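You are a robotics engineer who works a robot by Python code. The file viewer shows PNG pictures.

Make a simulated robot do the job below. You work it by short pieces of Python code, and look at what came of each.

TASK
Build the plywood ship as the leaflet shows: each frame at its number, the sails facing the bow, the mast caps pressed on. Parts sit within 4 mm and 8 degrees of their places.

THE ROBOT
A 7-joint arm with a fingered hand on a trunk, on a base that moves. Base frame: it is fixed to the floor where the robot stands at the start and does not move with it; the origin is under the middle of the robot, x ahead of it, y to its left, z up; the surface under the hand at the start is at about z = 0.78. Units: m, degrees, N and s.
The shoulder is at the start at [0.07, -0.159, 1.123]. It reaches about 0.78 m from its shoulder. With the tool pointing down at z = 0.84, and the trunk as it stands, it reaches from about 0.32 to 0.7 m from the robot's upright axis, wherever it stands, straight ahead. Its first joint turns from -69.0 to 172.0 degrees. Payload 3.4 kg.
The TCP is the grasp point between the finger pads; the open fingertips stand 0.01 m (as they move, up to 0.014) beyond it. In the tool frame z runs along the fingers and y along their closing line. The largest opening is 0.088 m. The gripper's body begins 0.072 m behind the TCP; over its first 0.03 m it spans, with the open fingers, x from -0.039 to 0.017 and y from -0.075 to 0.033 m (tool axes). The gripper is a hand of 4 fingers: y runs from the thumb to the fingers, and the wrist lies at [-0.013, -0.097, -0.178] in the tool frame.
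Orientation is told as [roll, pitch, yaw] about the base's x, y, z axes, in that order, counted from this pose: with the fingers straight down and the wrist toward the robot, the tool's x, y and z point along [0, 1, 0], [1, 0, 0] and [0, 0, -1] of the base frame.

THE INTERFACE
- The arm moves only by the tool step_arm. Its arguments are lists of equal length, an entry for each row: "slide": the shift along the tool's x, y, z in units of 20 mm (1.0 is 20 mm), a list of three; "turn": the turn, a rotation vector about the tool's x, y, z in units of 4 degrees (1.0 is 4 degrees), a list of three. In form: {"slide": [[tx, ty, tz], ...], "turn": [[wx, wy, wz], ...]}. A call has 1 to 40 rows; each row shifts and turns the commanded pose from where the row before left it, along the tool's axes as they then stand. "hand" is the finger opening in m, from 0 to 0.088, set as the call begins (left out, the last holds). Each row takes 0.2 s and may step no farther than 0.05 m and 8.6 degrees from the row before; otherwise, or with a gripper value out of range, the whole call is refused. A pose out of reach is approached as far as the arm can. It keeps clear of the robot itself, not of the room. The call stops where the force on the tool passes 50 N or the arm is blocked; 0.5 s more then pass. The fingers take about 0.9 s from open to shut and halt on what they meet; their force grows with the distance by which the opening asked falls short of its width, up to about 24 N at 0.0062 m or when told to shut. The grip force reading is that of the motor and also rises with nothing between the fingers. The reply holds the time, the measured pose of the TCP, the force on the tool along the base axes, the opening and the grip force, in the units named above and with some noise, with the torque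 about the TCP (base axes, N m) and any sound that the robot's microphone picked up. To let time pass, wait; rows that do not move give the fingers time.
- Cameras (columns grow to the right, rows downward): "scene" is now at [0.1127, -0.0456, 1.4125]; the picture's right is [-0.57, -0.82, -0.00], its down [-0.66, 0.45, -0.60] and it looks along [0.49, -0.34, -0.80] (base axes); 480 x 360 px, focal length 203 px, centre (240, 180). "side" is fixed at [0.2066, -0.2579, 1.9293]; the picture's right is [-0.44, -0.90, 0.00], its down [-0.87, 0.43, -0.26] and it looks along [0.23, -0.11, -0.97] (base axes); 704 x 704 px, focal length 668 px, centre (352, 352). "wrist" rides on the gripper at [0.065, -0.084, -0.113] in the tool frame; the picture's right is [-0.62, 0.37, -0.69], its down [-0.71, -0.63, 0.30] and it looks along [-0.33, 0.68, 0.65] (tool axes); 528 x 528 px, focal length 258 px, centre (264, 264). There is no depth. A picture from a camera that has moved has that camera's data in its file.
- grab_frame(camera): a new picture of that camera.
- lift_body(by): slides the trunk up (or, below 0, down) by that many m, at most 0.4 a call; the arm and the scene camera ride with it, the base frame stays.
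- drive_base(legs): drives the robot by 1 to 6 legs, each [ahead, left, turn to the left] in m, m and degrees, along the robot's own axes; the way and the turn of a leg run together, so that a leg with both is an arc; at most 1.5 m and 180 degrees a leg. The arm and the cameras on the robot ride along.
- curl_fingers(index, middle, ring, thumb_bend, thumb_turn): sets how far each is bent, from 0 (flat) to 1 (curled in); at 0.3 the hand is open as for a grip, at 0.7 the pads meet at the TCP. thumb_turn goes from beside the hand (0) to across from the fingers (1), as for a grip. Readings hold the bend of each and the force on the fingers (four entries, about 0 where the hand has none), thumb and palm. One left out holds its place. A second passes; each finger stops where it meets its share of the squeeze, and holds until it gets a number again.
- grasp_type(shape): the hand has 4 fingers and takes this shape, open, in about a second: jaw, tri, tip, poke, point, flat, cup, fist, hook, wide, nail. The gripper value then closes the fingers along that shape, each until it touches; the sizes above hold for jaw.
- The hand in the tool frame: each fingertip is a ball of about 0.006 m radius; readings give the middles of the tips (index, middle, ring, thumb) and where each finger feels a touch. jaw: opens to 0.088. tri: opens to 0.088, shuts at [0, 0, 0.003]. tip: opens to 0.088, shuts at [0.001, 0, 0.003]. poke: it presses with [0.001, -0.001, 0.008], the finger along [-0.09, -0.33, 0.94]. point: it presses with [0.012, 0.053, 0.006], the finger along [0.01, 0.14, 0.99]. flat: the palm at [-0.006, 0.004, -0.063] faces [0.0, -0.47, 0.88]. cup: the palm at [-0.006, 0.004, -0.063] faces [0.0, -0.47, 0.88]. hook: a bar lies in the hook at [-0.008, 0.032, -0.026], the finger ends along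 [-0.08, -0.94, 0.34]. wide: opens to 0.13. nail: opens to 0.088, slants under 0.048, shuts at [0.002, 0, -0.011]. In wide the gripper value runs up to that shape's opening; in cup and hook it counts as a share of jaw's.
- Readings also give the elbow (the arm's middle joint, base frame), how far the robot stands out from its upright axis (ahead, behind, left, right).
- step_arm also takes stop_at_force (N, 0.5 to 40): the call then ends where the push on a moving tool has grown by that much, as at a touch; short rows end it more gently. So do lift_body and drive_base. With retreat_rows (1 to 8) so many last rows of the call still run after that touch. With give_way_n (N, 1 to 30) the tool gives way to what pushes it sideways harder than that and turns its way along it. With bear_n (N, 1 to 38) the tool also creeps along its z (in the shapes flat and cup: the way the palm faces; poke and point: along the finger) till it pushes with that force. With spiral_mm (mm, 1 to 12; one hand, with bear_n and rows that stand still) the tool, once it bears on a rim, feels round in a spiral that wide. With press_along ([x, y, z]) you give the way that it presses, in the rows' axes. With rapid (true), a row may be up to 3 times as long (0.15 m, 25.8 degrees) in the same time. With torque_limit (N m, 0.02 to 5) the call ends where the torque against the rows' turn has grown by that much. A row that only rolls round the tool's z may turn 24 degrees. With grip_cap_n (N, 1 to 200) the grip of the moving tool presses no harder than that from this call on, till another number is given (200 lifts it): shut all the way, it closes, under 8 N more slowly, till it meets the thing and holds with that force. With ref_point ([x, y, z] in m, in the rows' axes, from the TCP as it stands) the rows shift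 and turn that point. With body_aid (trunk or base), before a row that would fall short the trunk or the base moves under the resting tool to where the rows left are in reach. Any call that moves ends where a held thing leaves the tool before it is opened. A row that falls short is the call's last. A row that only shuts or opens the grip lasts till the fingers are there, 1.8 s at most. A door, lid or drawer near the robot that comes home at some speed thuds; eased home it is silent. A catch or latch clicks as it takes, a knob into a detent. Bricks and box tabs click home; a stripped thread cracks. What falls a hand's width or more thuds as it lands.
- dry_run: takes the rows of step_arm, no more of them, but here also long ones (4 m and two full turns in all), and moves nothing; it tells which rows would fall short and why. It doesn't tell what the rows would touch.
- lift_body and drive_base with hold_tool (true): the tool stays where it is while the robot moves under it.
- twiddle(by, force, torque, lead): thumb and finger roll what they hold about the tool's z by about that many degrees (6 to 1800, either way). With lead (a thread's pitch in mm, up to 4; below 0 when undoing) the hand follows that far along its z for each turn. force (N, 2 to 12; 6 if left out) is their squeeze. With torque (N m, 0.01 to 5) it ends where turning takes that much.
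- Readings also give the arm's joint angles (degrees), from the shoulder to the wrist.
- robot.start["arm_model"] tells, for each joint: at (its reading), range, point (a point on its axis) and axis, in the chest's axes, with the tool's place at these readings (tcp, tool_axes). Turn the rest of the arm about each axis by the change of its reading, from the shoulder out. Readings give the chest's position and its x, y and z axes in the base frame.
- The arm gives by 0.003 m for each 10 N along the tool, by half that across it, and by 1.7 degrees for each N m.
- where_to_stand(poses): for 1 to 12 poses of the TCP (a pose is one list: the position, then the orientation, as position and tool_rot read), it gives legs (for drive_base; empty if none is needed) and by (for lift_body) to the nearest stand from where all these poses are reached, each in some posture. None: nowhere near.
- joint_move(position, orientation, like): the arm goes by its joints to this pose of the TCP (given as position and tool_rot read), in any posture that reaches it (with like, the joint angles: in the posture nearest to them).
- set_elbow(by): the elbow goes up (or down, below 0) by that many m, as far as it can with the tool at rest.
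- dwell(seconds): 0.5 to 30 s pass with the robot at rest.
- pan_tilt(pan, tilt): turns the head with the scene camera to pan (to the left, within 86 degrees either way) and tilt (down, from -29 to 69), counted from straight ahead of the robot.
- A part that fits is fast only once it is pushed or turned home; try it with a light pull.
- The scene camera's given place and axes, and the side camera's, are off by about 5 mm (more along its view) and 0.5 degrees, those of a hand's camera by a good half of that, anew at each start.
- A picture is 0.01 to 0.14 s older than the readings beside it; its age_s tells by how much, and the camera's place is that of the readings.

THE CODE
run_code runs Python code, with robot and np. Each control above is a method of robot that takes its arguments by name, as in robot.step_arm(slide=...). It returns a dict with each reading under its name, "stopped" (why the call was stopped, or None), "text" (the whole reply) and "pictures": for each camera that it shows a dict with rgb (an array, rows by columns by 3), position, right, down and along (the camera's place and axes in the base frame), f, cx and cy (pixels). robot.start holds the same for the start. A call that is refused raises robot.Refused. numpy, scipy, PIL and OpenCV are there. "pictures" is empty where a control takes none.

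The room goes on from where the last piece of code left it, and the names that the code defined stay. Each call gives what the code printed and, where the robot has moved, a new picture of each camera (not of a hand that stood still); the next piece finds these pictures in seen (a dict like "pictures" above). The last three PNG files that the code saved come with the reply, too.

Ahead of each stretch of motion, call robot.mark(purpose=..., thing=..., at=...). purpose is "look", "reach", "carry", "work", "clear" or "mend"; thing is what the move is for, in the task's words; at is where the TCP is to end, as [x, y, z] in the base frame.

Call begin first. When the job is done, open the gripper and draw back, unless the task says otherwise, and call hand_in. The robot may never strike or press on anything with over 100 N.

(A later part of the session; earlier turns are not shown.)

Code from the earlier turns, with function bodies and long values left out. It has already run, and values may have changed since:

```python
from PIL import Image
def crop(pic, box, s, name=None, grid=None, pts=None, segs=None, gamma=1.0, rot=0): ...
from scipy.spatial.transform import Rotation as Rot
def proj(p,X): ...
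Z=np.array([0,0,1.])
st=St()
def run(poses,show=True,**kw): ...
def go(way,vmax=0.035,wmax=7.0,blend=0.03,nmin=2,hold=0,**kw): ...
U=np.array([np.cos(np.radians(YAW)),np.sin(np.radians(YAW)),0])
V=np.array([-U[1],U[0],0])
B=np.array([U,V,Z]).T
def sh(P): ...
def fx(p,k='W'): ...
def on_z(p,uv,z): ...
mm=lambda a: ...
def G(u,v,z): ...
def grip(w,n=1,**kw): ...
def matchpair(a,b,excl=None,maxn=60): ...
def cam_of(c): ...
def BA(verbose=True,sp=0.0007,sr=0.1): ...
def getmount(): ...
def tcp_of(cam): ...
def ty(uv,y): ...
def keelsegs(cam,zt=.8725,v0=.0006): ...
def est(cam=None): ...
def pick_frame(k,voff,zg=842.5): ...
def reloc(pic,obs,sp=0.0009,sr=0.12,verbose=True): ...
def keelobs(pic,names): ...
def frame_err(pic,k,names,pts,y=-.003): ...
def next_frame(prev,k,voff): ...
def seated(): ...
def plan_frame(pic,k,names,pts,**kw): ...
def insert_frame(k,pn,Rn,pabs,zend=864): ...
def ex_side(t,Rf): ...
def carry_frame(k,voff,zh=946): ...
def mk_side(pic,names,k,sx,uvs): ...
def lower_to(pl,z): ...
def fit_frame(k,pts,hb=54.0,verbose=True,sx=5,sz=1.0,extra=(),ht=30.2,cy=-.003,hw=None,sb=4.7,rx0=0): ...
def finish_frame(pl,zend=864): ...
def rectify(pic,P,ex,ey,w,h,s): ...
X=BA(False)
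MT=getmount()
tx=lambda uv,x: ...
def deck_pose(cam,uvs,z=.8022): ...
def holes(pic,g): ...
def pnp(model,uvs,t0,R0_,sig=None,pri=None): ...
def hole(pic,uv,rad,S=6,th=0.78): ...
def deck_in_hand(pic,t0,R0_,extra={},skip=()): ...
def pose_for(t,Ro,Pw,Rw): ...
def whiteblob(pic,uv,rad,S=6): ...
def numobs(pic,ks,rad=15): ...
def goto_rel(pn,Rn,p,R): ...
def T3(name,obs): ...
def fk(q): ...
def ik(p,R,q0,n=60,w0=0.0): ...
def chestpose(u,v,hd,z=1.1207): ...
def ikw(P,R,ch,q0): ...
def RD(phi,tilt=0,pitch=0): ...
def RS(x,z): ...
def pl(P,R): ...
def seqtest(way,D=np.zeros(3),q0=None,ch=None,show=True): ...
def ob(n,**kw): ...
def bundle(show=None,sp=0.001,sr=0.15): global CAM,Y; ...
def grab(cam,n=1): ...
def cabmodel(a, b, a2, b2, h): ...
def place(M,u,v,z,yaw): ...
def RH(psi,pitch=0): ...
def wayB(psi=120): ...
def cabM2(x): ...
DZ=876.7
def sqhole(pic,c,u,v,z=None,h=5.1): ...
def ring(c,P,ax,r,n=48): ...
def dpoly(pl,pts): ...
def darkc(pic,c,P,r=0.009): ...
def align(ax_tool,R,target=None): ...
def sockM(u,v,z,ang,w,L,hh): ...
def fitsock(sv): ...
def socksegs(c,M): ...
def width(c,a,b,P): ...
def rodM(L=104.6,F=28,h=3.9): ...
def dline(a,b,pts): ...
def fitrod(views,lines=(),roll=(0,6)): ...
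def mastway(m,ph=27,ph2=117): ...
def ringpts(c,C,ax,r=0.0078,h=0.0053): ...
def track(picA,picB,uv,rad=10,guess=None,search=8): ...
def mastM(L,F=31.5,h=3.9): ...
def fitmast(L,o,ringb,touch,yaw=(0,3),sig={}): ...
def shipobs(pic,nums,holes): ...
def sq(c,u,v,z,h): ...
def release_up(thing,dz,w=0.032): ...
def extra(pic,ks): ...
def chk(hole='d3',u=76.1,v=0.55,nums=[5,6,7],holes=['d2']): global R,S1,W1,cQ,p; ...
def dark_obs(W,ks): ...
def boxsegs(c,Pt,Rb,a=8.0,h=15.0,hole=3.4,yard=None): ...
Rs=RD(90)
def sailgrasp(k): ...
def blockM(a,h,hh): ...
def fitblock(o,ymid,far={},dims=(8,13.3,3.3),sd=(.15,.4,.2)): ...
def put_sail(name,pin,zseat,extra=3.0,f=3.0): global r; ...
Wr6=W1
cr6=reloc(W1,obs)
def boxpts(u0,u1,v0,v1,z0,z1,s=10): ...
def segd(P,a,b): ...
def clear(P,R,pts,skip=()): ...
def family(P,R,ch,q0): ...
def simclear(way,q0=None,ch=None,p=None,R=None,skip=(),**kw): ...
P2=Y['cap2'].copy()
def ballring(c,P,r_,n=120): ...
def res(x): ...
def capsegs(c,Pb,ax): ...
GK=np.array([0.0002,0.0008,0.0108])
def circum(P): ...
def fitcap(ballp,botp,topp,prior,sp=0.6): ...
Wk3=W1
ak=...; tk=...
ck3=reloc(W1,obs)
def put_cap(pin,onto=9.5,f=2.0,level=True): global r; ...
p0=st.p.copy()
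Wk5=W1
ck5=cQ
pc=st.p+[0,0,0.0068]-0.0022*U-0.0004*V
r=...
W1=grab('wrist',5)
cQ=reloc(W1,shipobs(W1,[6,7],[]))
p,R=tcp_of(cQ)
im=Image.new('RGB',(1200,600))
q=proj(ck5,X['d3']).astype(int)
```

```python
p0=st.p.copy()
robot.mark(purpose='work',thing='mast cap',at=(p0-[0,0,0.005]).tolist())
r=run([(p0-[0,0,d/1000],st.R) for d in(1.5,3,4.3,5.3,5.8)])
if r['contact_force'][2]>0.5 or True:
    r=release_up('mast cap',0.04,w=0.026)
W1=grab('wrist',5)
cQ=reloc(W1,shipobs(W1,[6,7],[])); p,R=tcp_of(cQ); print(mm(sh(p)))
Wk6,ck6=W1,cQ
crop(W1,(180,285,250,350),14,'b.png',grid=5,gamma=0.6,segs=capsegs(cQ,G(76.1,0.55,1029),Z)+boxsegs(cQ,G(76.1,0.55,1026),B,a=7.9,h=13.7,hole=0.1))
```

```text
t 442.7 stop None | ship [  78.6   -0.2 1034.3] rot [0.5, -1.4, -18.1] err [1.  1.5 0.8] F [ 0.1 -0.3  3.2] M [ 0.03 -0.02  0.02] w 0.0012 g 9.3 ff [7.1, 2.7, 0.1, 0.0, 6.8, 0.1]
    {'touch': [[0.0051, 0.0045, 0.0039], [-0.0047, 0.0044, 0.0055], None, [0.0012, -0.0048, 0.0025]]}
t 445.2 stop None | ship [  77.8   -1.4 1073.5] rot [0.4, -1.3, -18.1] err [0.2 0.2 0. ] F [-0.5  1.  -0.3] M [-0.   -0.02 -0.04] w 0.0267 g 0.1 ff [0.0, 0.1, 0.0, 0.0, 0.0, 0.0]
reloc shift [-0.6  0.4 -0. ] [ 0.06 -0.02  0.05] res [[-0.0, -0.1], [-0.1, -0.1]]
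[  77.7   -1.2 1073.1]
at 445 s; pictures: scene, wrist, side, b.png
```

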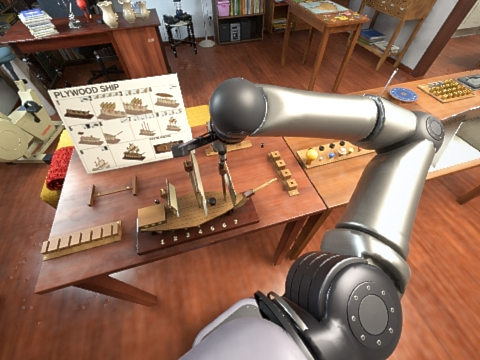

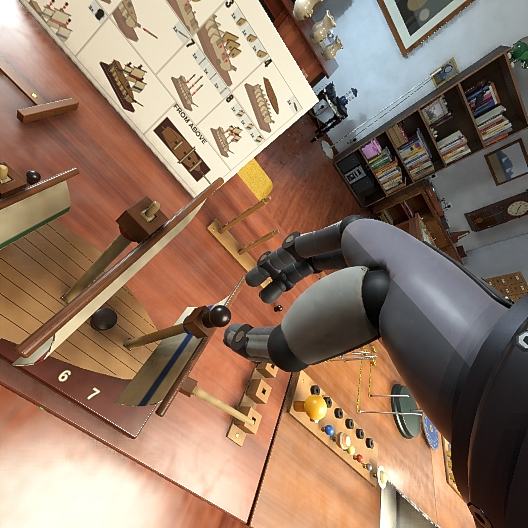

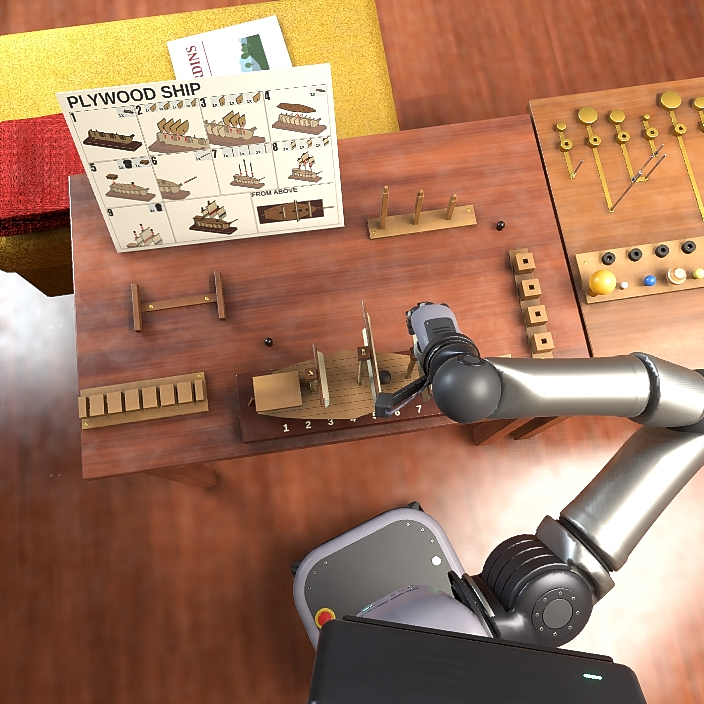

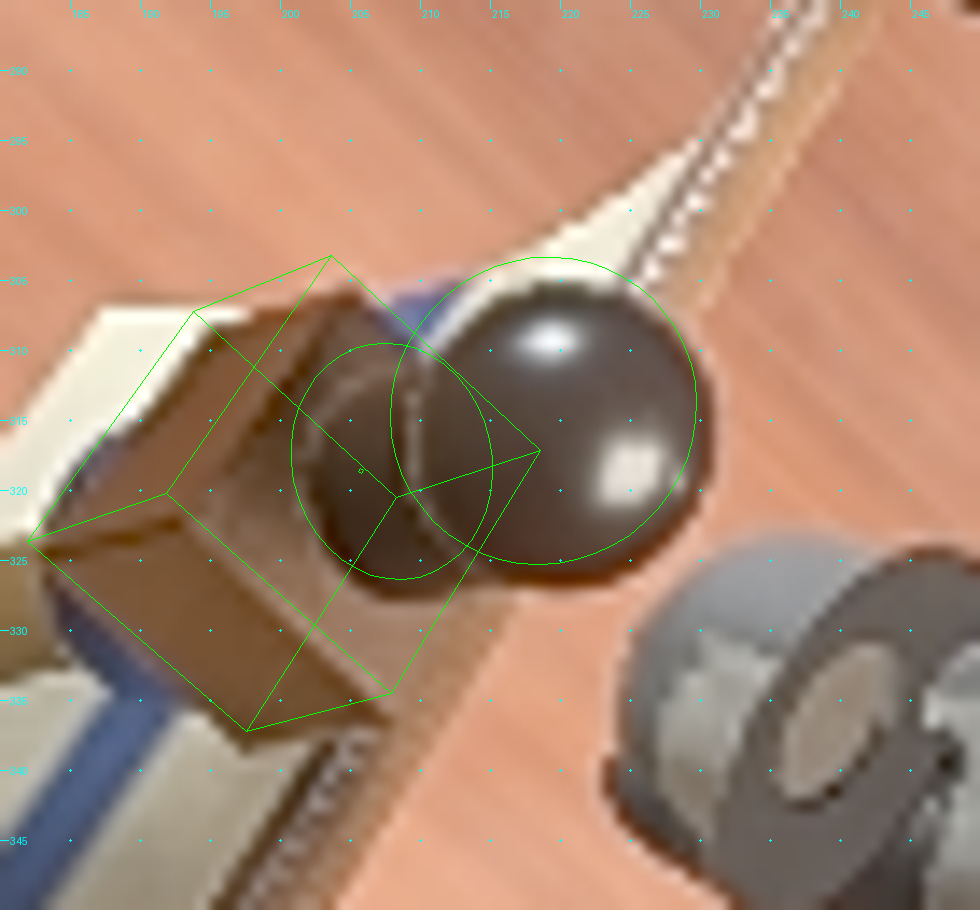

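```python
Rk=RD(70)
way=[(G(160,100,1070),RD(83)),(G(298,266,930),Rk),(P2+[0,0,0.033],Rk)]
q=simclear(way+[(P2,Rk)])
robot.mark(purpose='reach',thing='mast cap',at=P2.tolist())
r=go(way,blend=[0.06,0.05],hold=1)
W1=grab('wrist',5); c0=fx(W1)
crop(W1,(0,0,528,528),2,'a.png',grid=50,pts=[proj(c0,Y[k]) for k in('cap2','screwH','screwR','rb1')])
q=proj(c0,Y['cap2']).astype(int)
crop(W1,(q[0]-30,q[1]-22,q[0]+20,q[1]+22),20,'b.png',grid=5,pts=[proj(c0,Y['cap2'])],gamma=0.6)
print([proj(c0,Y[k]).round(1) for k in('cap2','screwH','screwR','rb1')])
```

```text
worst (13, 'thumb', 'holder', [302.0, 274.0, 792.0]) end q [  79.   58.   76.   53.   69.   39. -129.] 0.1 elbow [ 310.  -93. 1078.]
t 450.0 stop None | ship [302.7 275.3 826.2] rot [0.1, 0.1, -38.0] err [0.3 1.1 1.2] F [-0.4 -0.1 -0.4] M [0.02 0.02 0.02] w 0.0267 g 0.0 ff [0.0, 0.0, 0.1, 0.1, 0.0, 0.1]
[array([219. , 317.9]), array([222.9, 421.9]), array([165., 235.]), array([223.5, 450. ])]
at 450 s; pictures: scene, wrist, side, a.png, b.png
```

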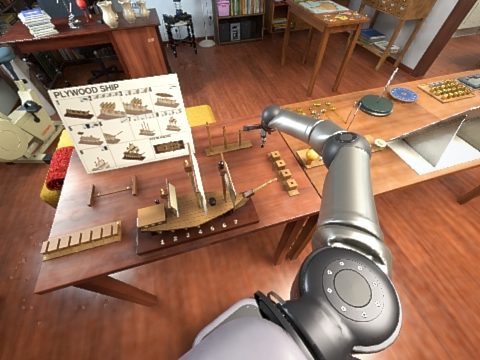

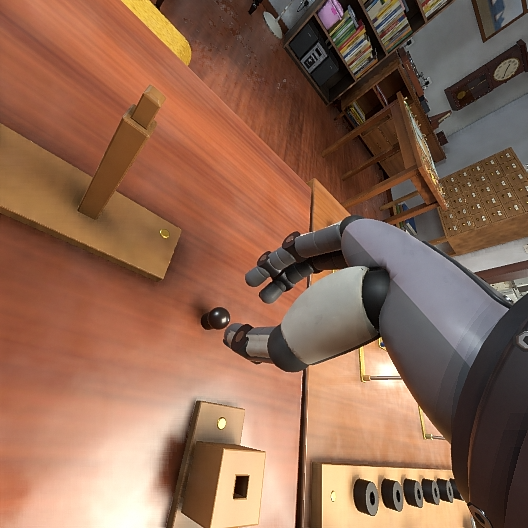

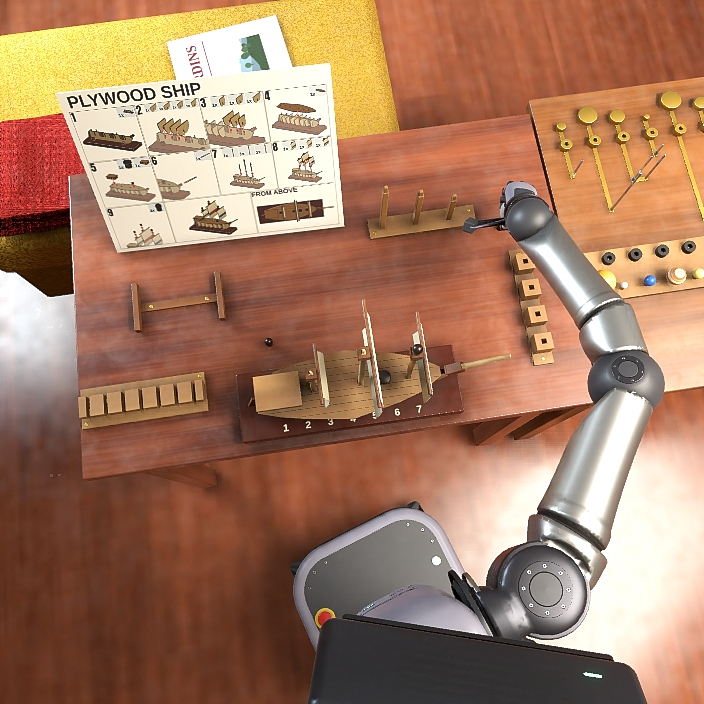

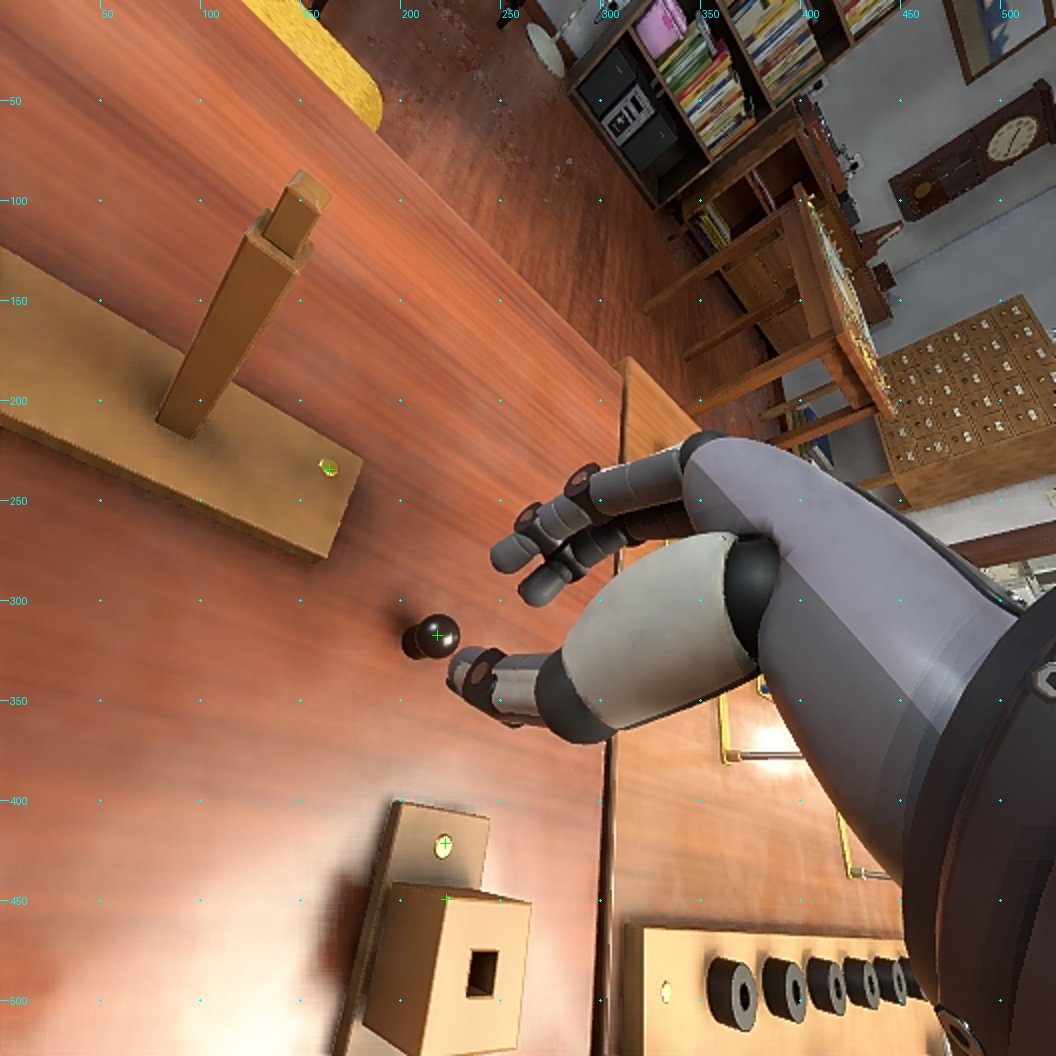

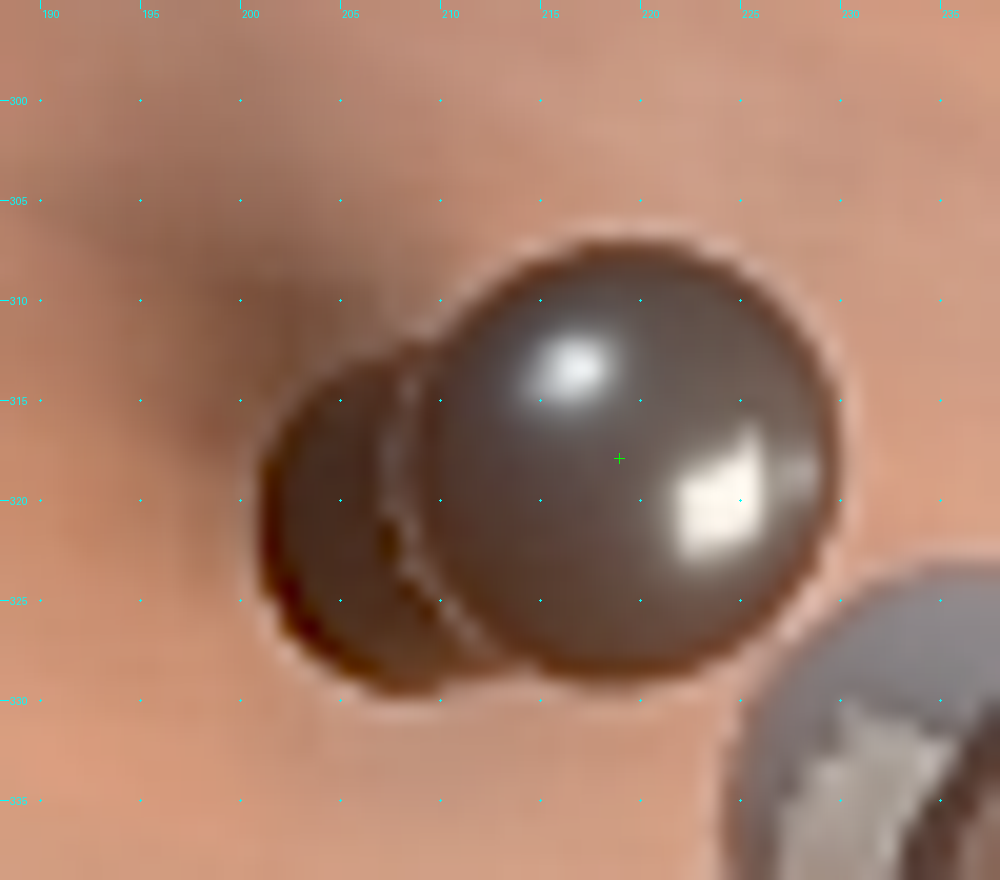

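```python
Wk7=W1
ck7=reloc(W1,[(Y['cap2']-[0,0,0.0007],np.array([219.2,318.1]),1.0),(Y['screwH'],np.array([221.7,423.0]),1.0),(Y['screwR'],np.array([164.3,233.2]),1.0)])
p,R=tcp_of(ck7); cb_=on_z(ck7,(219.2,318.1),0.7947)*1000; print(mm(sh(p)),cb_.round(1))
pg=G(cb_[0],cb_[1],781.7)-Rk@GK
pc,Rc=goto_rel(pg,Rk,p,R); print(mm(sh(pg)),mm(sh(pc)))
robot.mark(purpose='reach',thing='mast cap',at=pg.tolist())
r=go([(pc+[0,0,0.02],Rc),(pc,Rc)],blend=0.006,vmax=0.012,stop_at_force=1.8)
W1=grab('wrist',4)
crop(W1,(210,265,290,345),12,'b.png',grid=10,gamma=0.7,segs=capsegs(MT,GK,-Z))
```

```text
reloc shift [ 0.6  0.2 -0.6] [ 0.    0.   -0.03] res [[-1.1, -0.1], [0.8, -0.7], [0.2, 1.2]]
[303.6 275.5 825.8] [303.4 274.5 794.7]
[303.3 273.7 792.5] [302.1 272.4 791.7]
t 452.0 stop None | ship [303.6 271.8 793.2] rot [-0.2, -0.1, -38.1] err [ 1.5 -0.6  1.5] F [-0.6  0.2 -0.2] M [0.02 0.01 0.01] w 0.0267 g 0.0 ff [0.0, 0.0, 0.0, 0.0, 0.1, 0.0]
at 452 s; pictures: scene, wrist, side, b.png
```

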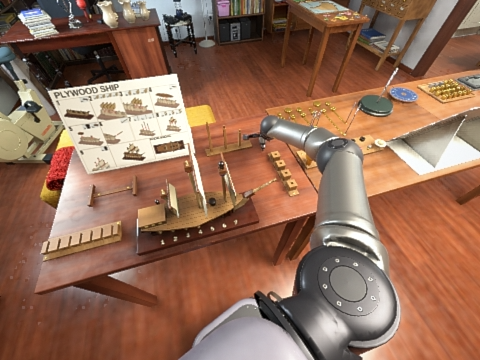

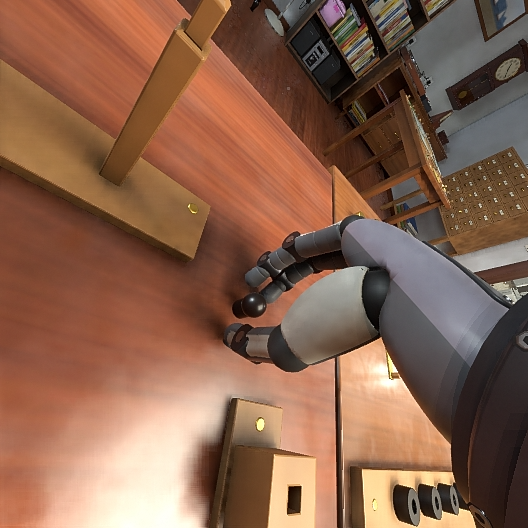

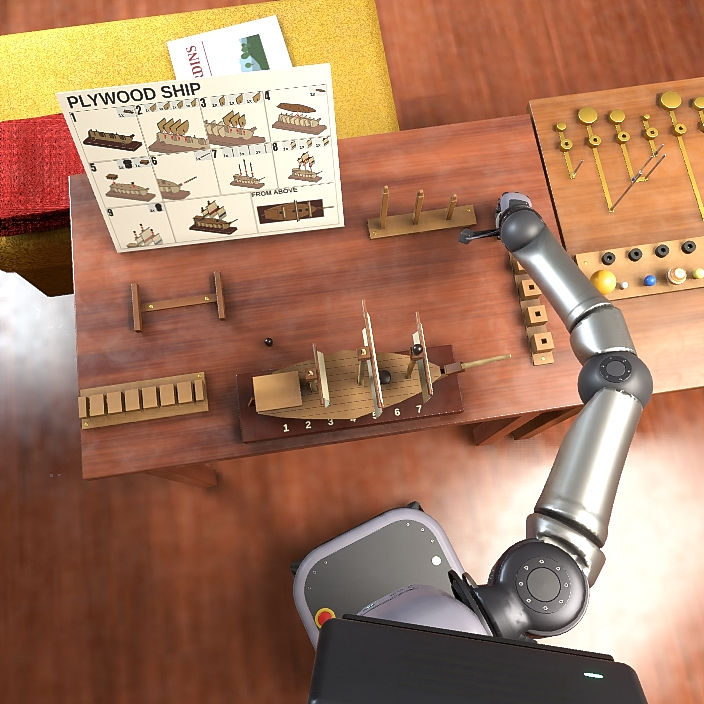

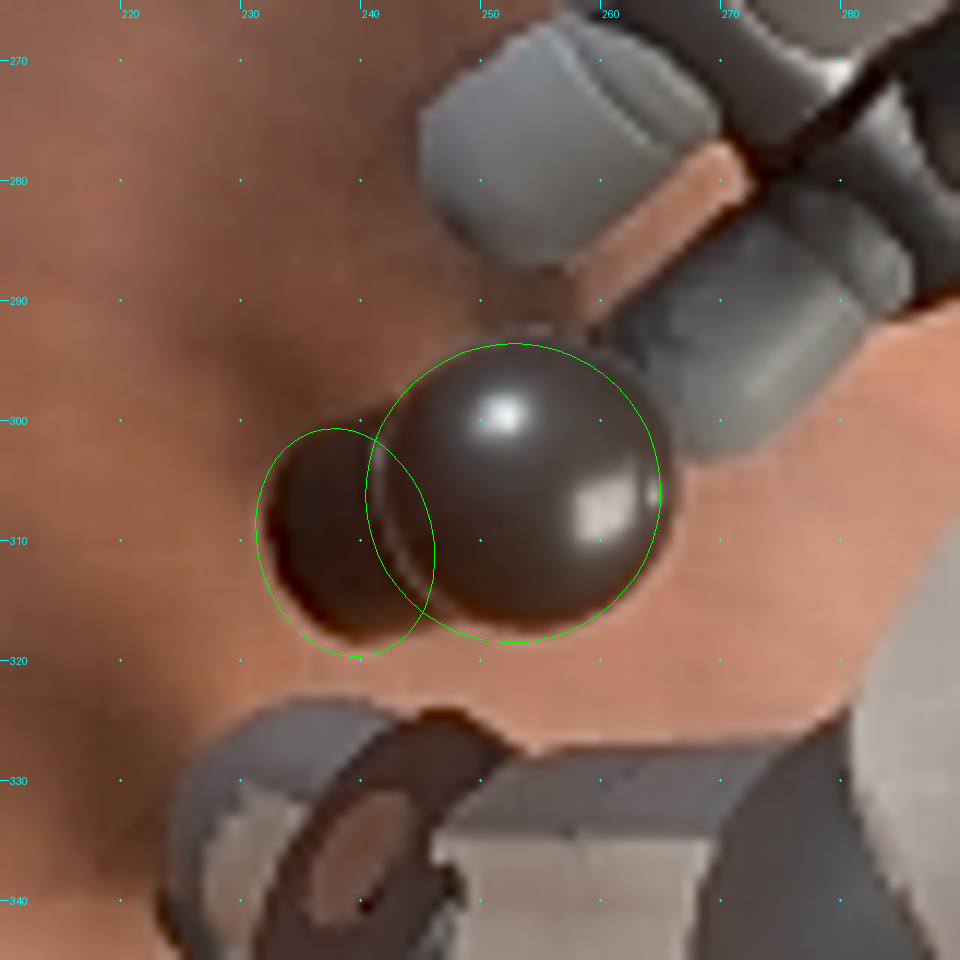

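```python
robot.mark(purpose='reach',thing='mast cap',at=st.p.tolist())
r=grip(0.0,1,grip_cap_n=9)
print(r['fingertips']); Wk8=grab('wrist',3)
ff=r['finger forces']; cc,rad=circum(np.array(r['fingertips'])[[0,1,3]]*1000); print(cc,rad)
ph=G(1.5,-0.5,1104)
if min(ff[0],ff[1])>2 and ff[4]>5 and abs(cc[0])<2.2 and 8.3<rad<11:
    robot.mark(purpose='carry',thing='mast cap',at=ph.tolist())
    way=[(G(298,262,960),Rk),(G(90,75,1124),RD(87)),(G(5,0,1120),Rs),(ph,Rs)]
    r=go(way,blend=[0.07,0.04,0.012],hold=3)
    print(r['fingertips'])
W1=grab('wrist',5); c0=fx(W1)
crop(W1,(0,0,528,528),2,'a.png',grid=50,pts=[proj(c0,Y[k]) for k in('gpin','rpin','bpin','cap1')])
crop(W1,(200,275,280,345),14,'b.png',grid=5,gamma=0.6,pts=[proj(c0,Y['rpin'])])
```

```text
t 453.4 stop None | ship [303.9 271.9 793.4] rot [-0.2, -0.2, -38.1] err [ 1.8 -0.5  1.7] F [-0.2 -0.1 -0.1] M [-0.    0.01 -0.01] w 0.0049 g 8.8 ff [3.4, 4.2, 0.1, 0.0, 5.9, 0.1]
    {'mean force': [-0.04, 0.0, -0.2], 'touch': [[0.0038, 0.0036, 0.0017], [-0.0046, 0.0052, 0.0014], None, [-0.0003, -0.0044, 0.002]]}
[[0.007, 0.005, 0.0031], [-0.0077, 0.008, 0.0029], [-0.0212, -0.006, -0.0479], [0.0002, -0.0088, 0.002]]
[-1.5467  0.6361] 9.596372692453073
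t 458.8 stop None | ship [   0.6   -1.4 1103.9] rot [0.1, 0.2, -17.9] err [-0.9 -0.9 -0.1] F [ 0.2  0.1 -0.2] M [0.01 0.03 0.  ] w 0.0036 g 9.2 ff [2.9, 7.3, 0.1, 0.1, 7.1, 0.1]
    {'mean force': [0.11, -0.06, -0.11], 'touch': [[0.0042, 0.0022, 0.0014], [-0.0062, 0.0048, 0.0021], None, [-0.0009, -0.0041, 0.0023]]}
[[0.0077, 0.003, 0.0035], [-0.0081, 0.0081, 0.0037], [-0.0223, -0.0034, -0.0547], [0.0004, -0.0084, 0.0026]]
at 459 s; pictures: scene, wrist, side, a.png, b.png
```

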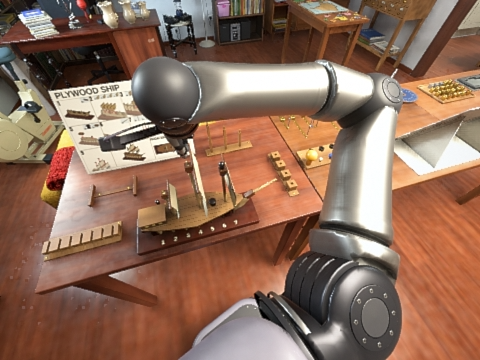

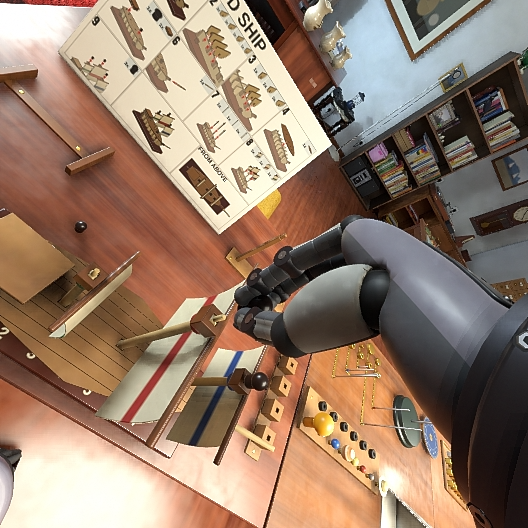

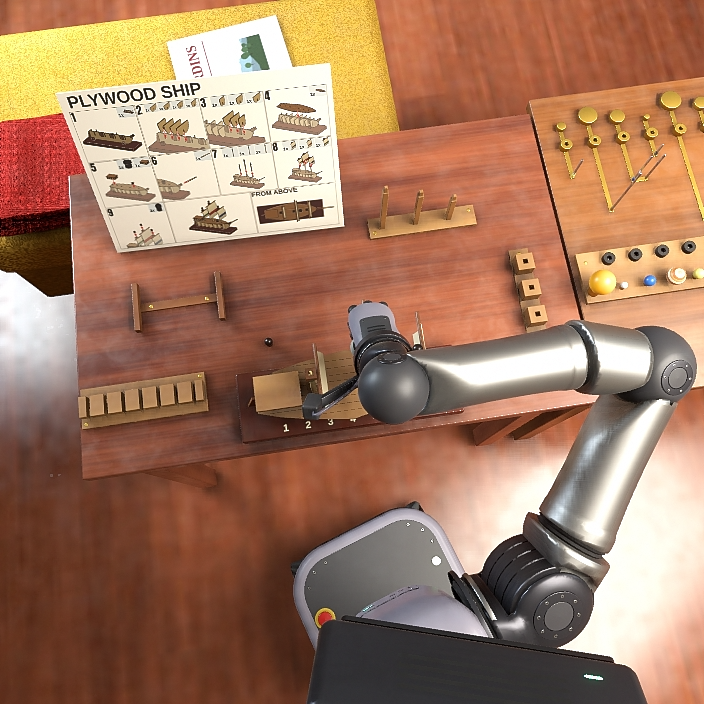

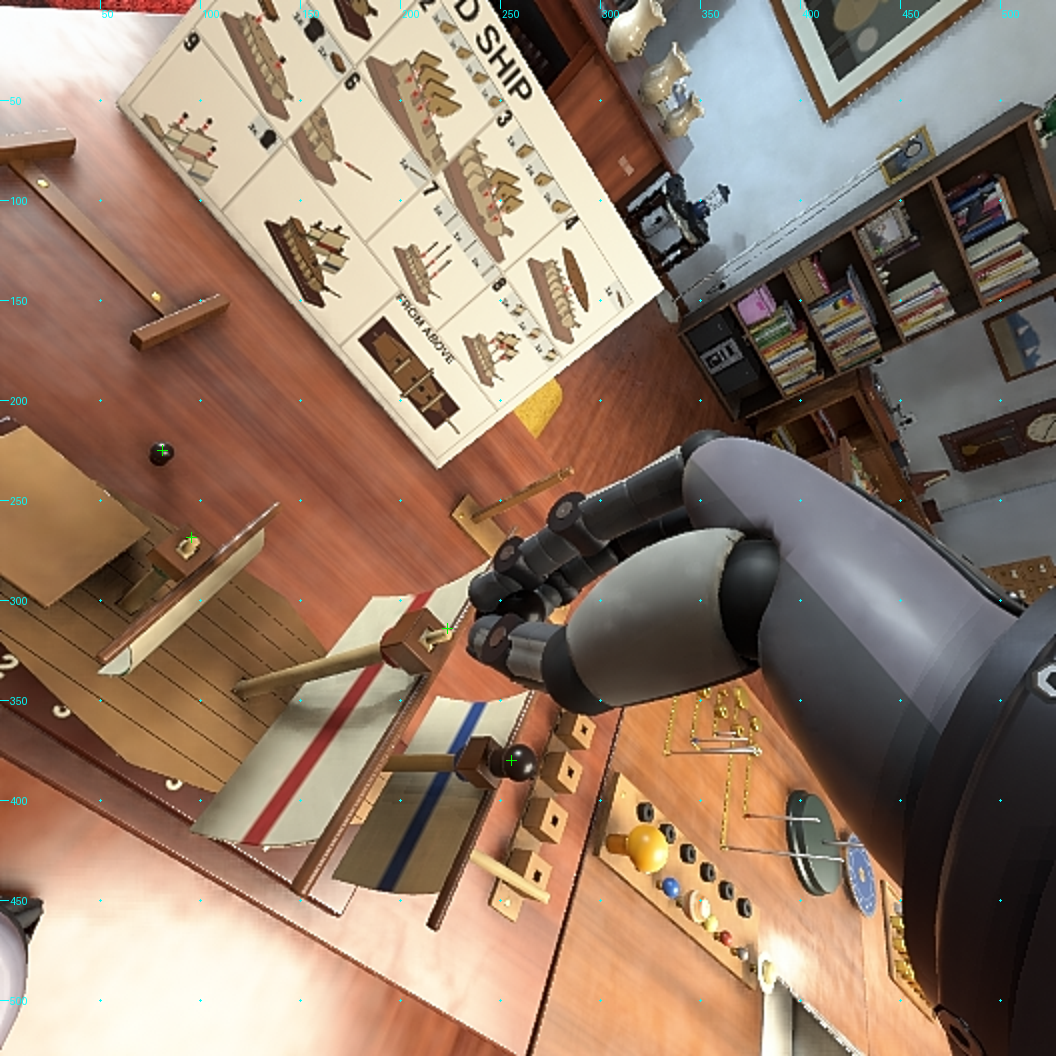

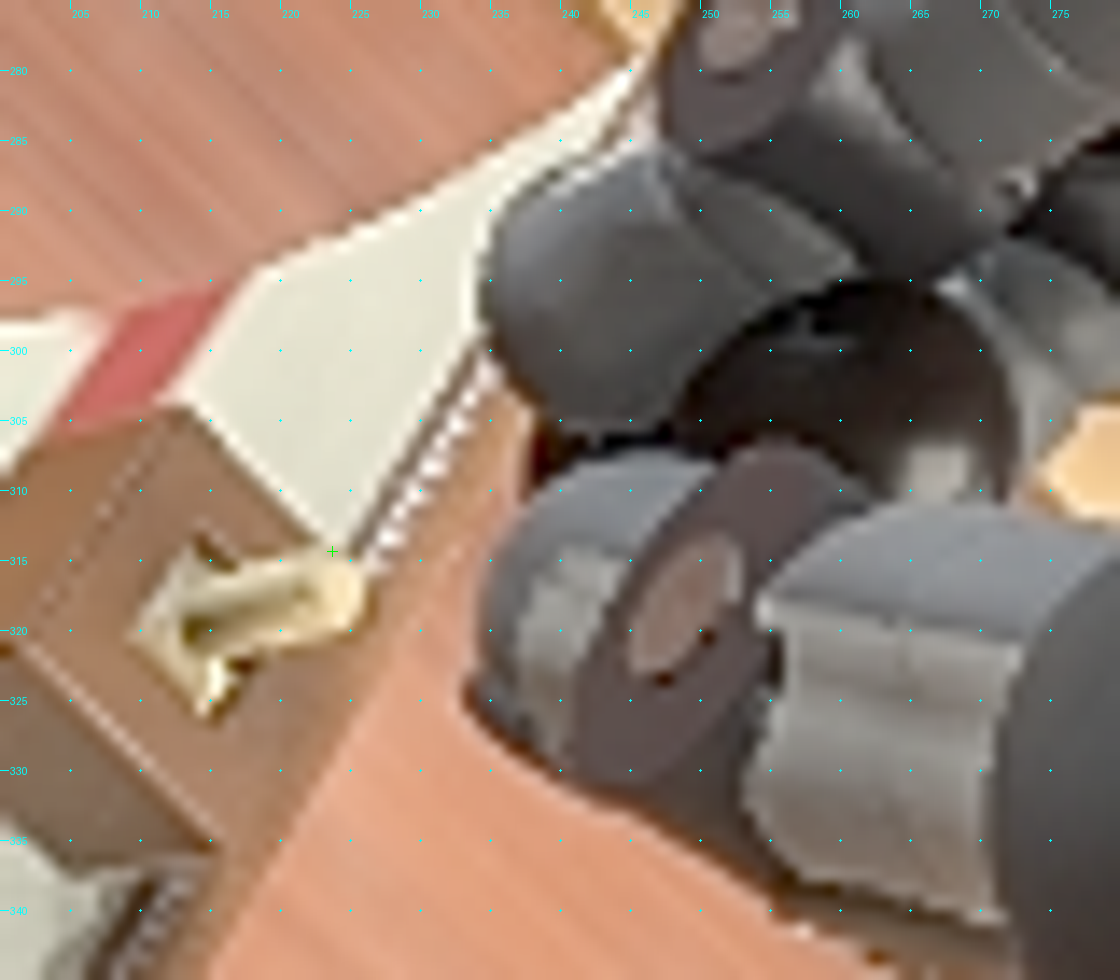

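```python
Wk9=W1
r_=st.last; print(circum(np.array(r_['fingertips'])[[0,1,3]]*1000),circum(np.array([r_['touch'][i] for i in(0,1,3)])*1000))
tk,ak=fitcap([(262,295),(256,296.3),(251,300),(248.5,303.5),(267.5,296.8),(271.3,301.5),(272.6,307)],[(237.7,307),(237.4,310)],[],(-1.8,0.9))
obs=[]
for uv,zz in(((78,147.5),0.789),((226,257),0.7896),((254,450.7),0.788),((281,408.5),0.814),((81,225.2),0.7945)):
    P_=G(*(on_z(cr6,uv,zz)*1000)); t_,sc=track(Wr6,W1,uv,rad=7,guess=proj(c0,P_),search=4); print(uv,t_.round(1),round(float(sc),2))
    if sc>0.85: obs.append((P_,t_,0.4))
obs.append((X['d2'],np.array([121.5,344.6]),1.0))
ck9=reloc(W1,obs); p,R=tcp_of(ck9); print(mm(sh(p)),'cap foot',mm(sh(p+R@tk)),'axis',(B.T@R@ak).round(3))
print('pin',mm(on_z(ck9,(224.3,317.2),1.0775)))
T3('rpin now',[(ck9,(224.3,317.2)),(ck3,(163.3,194.2))])
crop(W1,(200,275,280,345),14,'b.png',grid=5,gamma=0.5,segs=capsegs(MT,tk,ak))
crop(Wk3,(145,180,175,210),25,'a.png',grid=5)
```

```text
(array([-1.6788,  0.9685]), np.float64(9.596347430965267)) (array([-1.4792,  1.5832]), np.float64(5.712607454827239))
foot [-1.27  0.53  6.8 ] tilt [-5.9  2.3] sd [0.55 0.69 0.66 2.22 3.48] max 1.2
(78, 147.5) [ 78.5 148.2] 0.94
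(226, 257) [226.3 257.6] 0.91
(254, 450.7) [253.9 451.3] 0.94
(281, 408.5) [281.1 409.2] 0.91
(81, 225.2) [ 81.3 226.1] 0.96
reloc shift [-0.5 -0.1  1.1] [ 0.05  0.02 -0.06] res [[-0.2, -0.0], [0.0, -0.1], [0.2, 0.2], [0.1, 0.0], [-0.1, -0.2], [0.4, -0.1]]
[   0.8    0.3 1104.3] cap foot [   2.     0.9 1097.5] axis [0.102 0.04  0.994]
pin [   1.9    0.  1077.5]
rpin now [   1.    -1.2 1079. ] [[-0.5, 0.2], [0.3, -0.2]]
at 459 s; pictures: b.png, a.png
```

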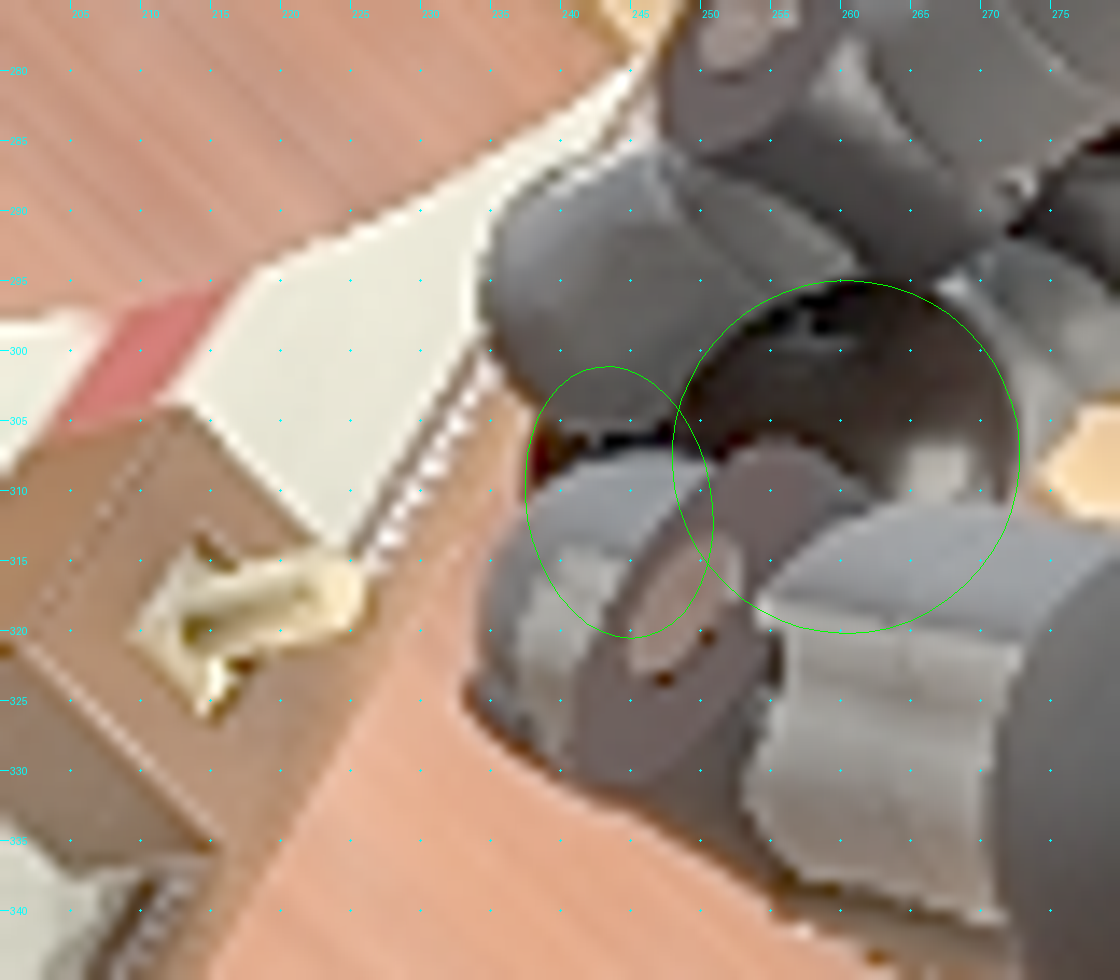

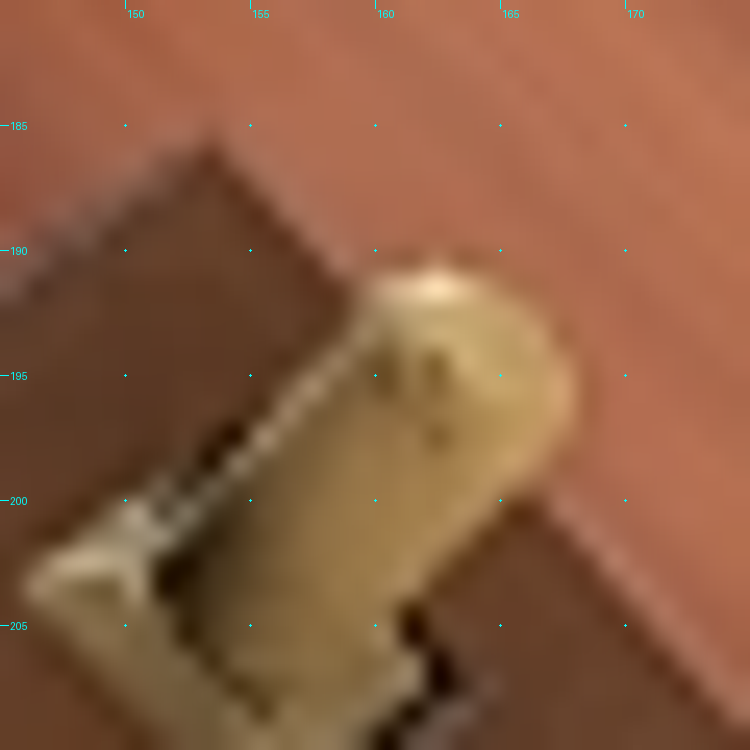

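```python
put_cap(G(2.0,0.1,1077.4),onto=10.0,f=2.5)
print(r['fingertips'])
W1=grab('wrist',5); c0=fx(W1)
p,R=tcp_of(c0); print(mm(sh(p)),'cap foot',mm(sh(p+R@tk)))
crop(W1,(200,275,280,345),14,'b.png',grid=5,gamma=0.6,segs=capsegs(MT,tk,ak)+boxsegs(c0,G(2,0.1,1065.3),B,a=7.9,h=13.7,hole=3.1))
```

```text
shift [-0.5 -1.  -0.1] gap 20.1
t 461.7 stop stopped in row 10: the force on the tool changed by as much as was asked; the commanded pose now lies on the row's line, as far along as the tool got | ship [   1.4   -2.8 1075.1] rot [-4.2, -1.8, -17.8] err [0. 0. 0.] F [0.7 1.4 1.3] M [-0.   -0.02 -0.02] w 0.004 g 9.3 ff [3.5, 7.8, 0.0, 0.0, 7.3, 0.1]
    {'touch': [[0.0036, 0.0012, 0.0023], [-0.0071, 0.0062, 0.0028], None, [-0.001, -0.004, 0.0022]], 'heard': 'snap', 'stopped in row 10': "the force on the tool changed by as much as was asked; the commanded pose now lies on the row's line, as far along as the tool got"}
[[0.0068, 0.0021, 0.0038], [-0.0081, 0.0081, 0.0037], [-0.0223, -0.0034, -0.0547], [0.0004, -0.0084, 0.0026]]
[   2.    -0.9 1075.3] cap foot [   3.8   -0.1 1068.6]
at 462 s; pictures: scene, wrist, side, b.png
```

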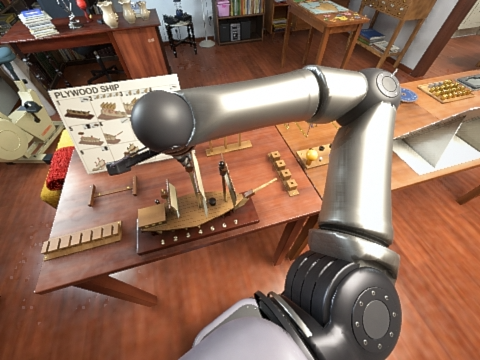

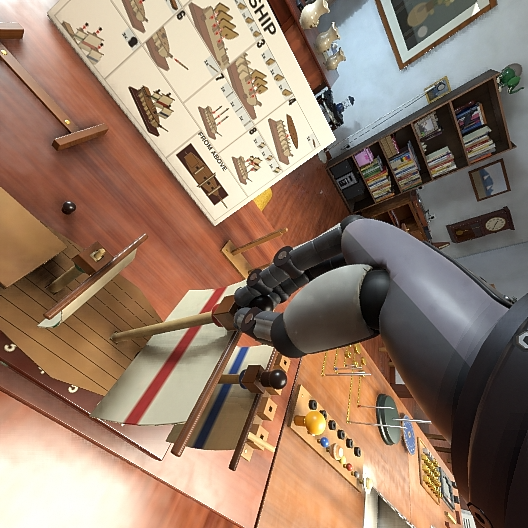

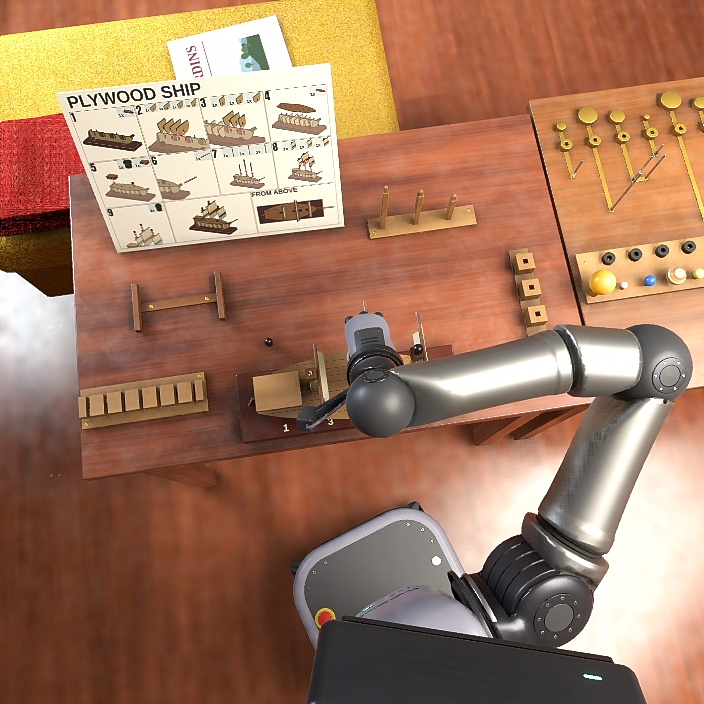

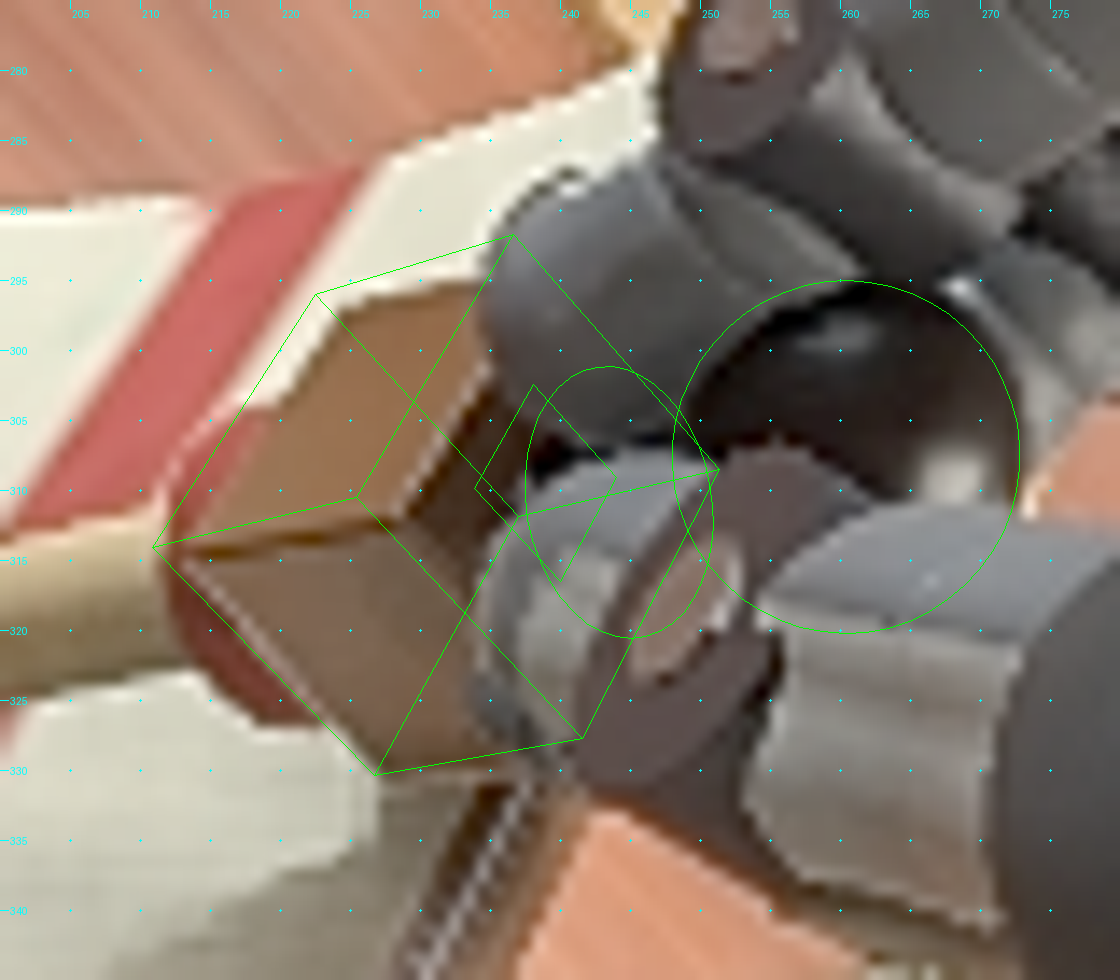

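```python
Wk10=W1; ck10=c0
p0=st.p.copy()
robot.mark(purpose='work',thing='mast cap',at=(p0-[0,0,0.002]).tolist())
r=run([(p0-0.001*U-[0,0,d/1000],st.R) for d in(1.0,2.0,2.0)],stop_at_force=7)
Wk11=grab('wrist',3)
p0=st.p.copy(); pc=p0+[0,0,0.0065]-0.0026*U+0.0005*V
robot.mark(purpose='work',thing='mast cap',at=pc.tolist())
r=run([(p0+[0,0,0.002],st.R),(p0+[0,0,0.004]-0.0012*U,st.R),(pc,st.R),(pc,st.R)])
print(r['fingertips'])
W1=grab('wrist',5); c0=fx(W1)
obs=[]
for uv,zz in(((78,147.5),0.789),((226,257),0.7896),((81,225.2),0.7945),((254,450.7),0.788)):
    P_=G(*(on_z(cr6,uv,zz)*1000)); t_,sc=track(Wr6,W1,uv,rad=7,guess=proj(c0,P_),search=4)
    if sc>0.85: obs.append((P_,t_,0.4))
cQ=reloc(W1,obs); p,R=tcp_of(cQ); print(mm(sh(p)),'cap foot',mm(sh(p+R@tk)))
im=Image.new('RGB',(1280,560))
im.paste(crop(Wk11,(200,275,280,345),8,grid=10,gamma=0.6),(0,0)); im.paste(crop(W1,(200,275,280,345),8,grid=10,gamma=0.6,segs=boxsegs(cQ,G(0.1,0.7,1065.3),B,a=7.9,h=13.7,hole=0.1)),(640,0)); im.save('b.png')
```

```text
t 462.5 stop None | ship [   1.1   -1.7 1074.6] rot [-4.3, -2.0, -18.0] err [0.8 1.1 1.5] F [-0.5  0.3  2.5] M [0.   0.   0.01] w 0.0047 g 8.8 ff [4.6, 9.6, 0.1, 0.0, 8.2, 0.0]
    {'touch': [[0.0046, 0.0017, 0.0026], [-0.0057, 0.0054, 0.0052], None, [-0.0013, -0.0051, 0.0018]]}
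t 463.5 stop None | ship [  -2.1   -1.2 1079.4] rot [-4.3, -2.0, -17.9] err [ 0.1  1.1 -0.2] F [0.  0.  0.1] M [ 0.02 -0.02  0.02] w 0.0041 g 8.6 ff [4.5, 8.8, 0.1, 0.0, 7.4, 0.1]
    {'touch': [[0.005, 0.0019, 0.0019], [-0.0038, 0.0045, 0.0043], None, [-0.0017, -0.0049, 0.0018]]}
[[0.0072, 0.0034, 0.0029], [-0.0071, 0.008, 0.0032], [-0.0223, -0.0034, -0.0547], [-0.0004, -0.0087, 0.0017]]
reloc shift [-0.3  0.3  0.1] [ 0.1   0.01 -0.  ] res [[0.0, 0.0], [0.0, -0.4], [-0.0, 0.1]]
[  -2.6   -1.3 1080.3] cap foot [  -0.8   -0.6 1073.7]
at 463 s; pictures: scene, wrist, side, b.png
```

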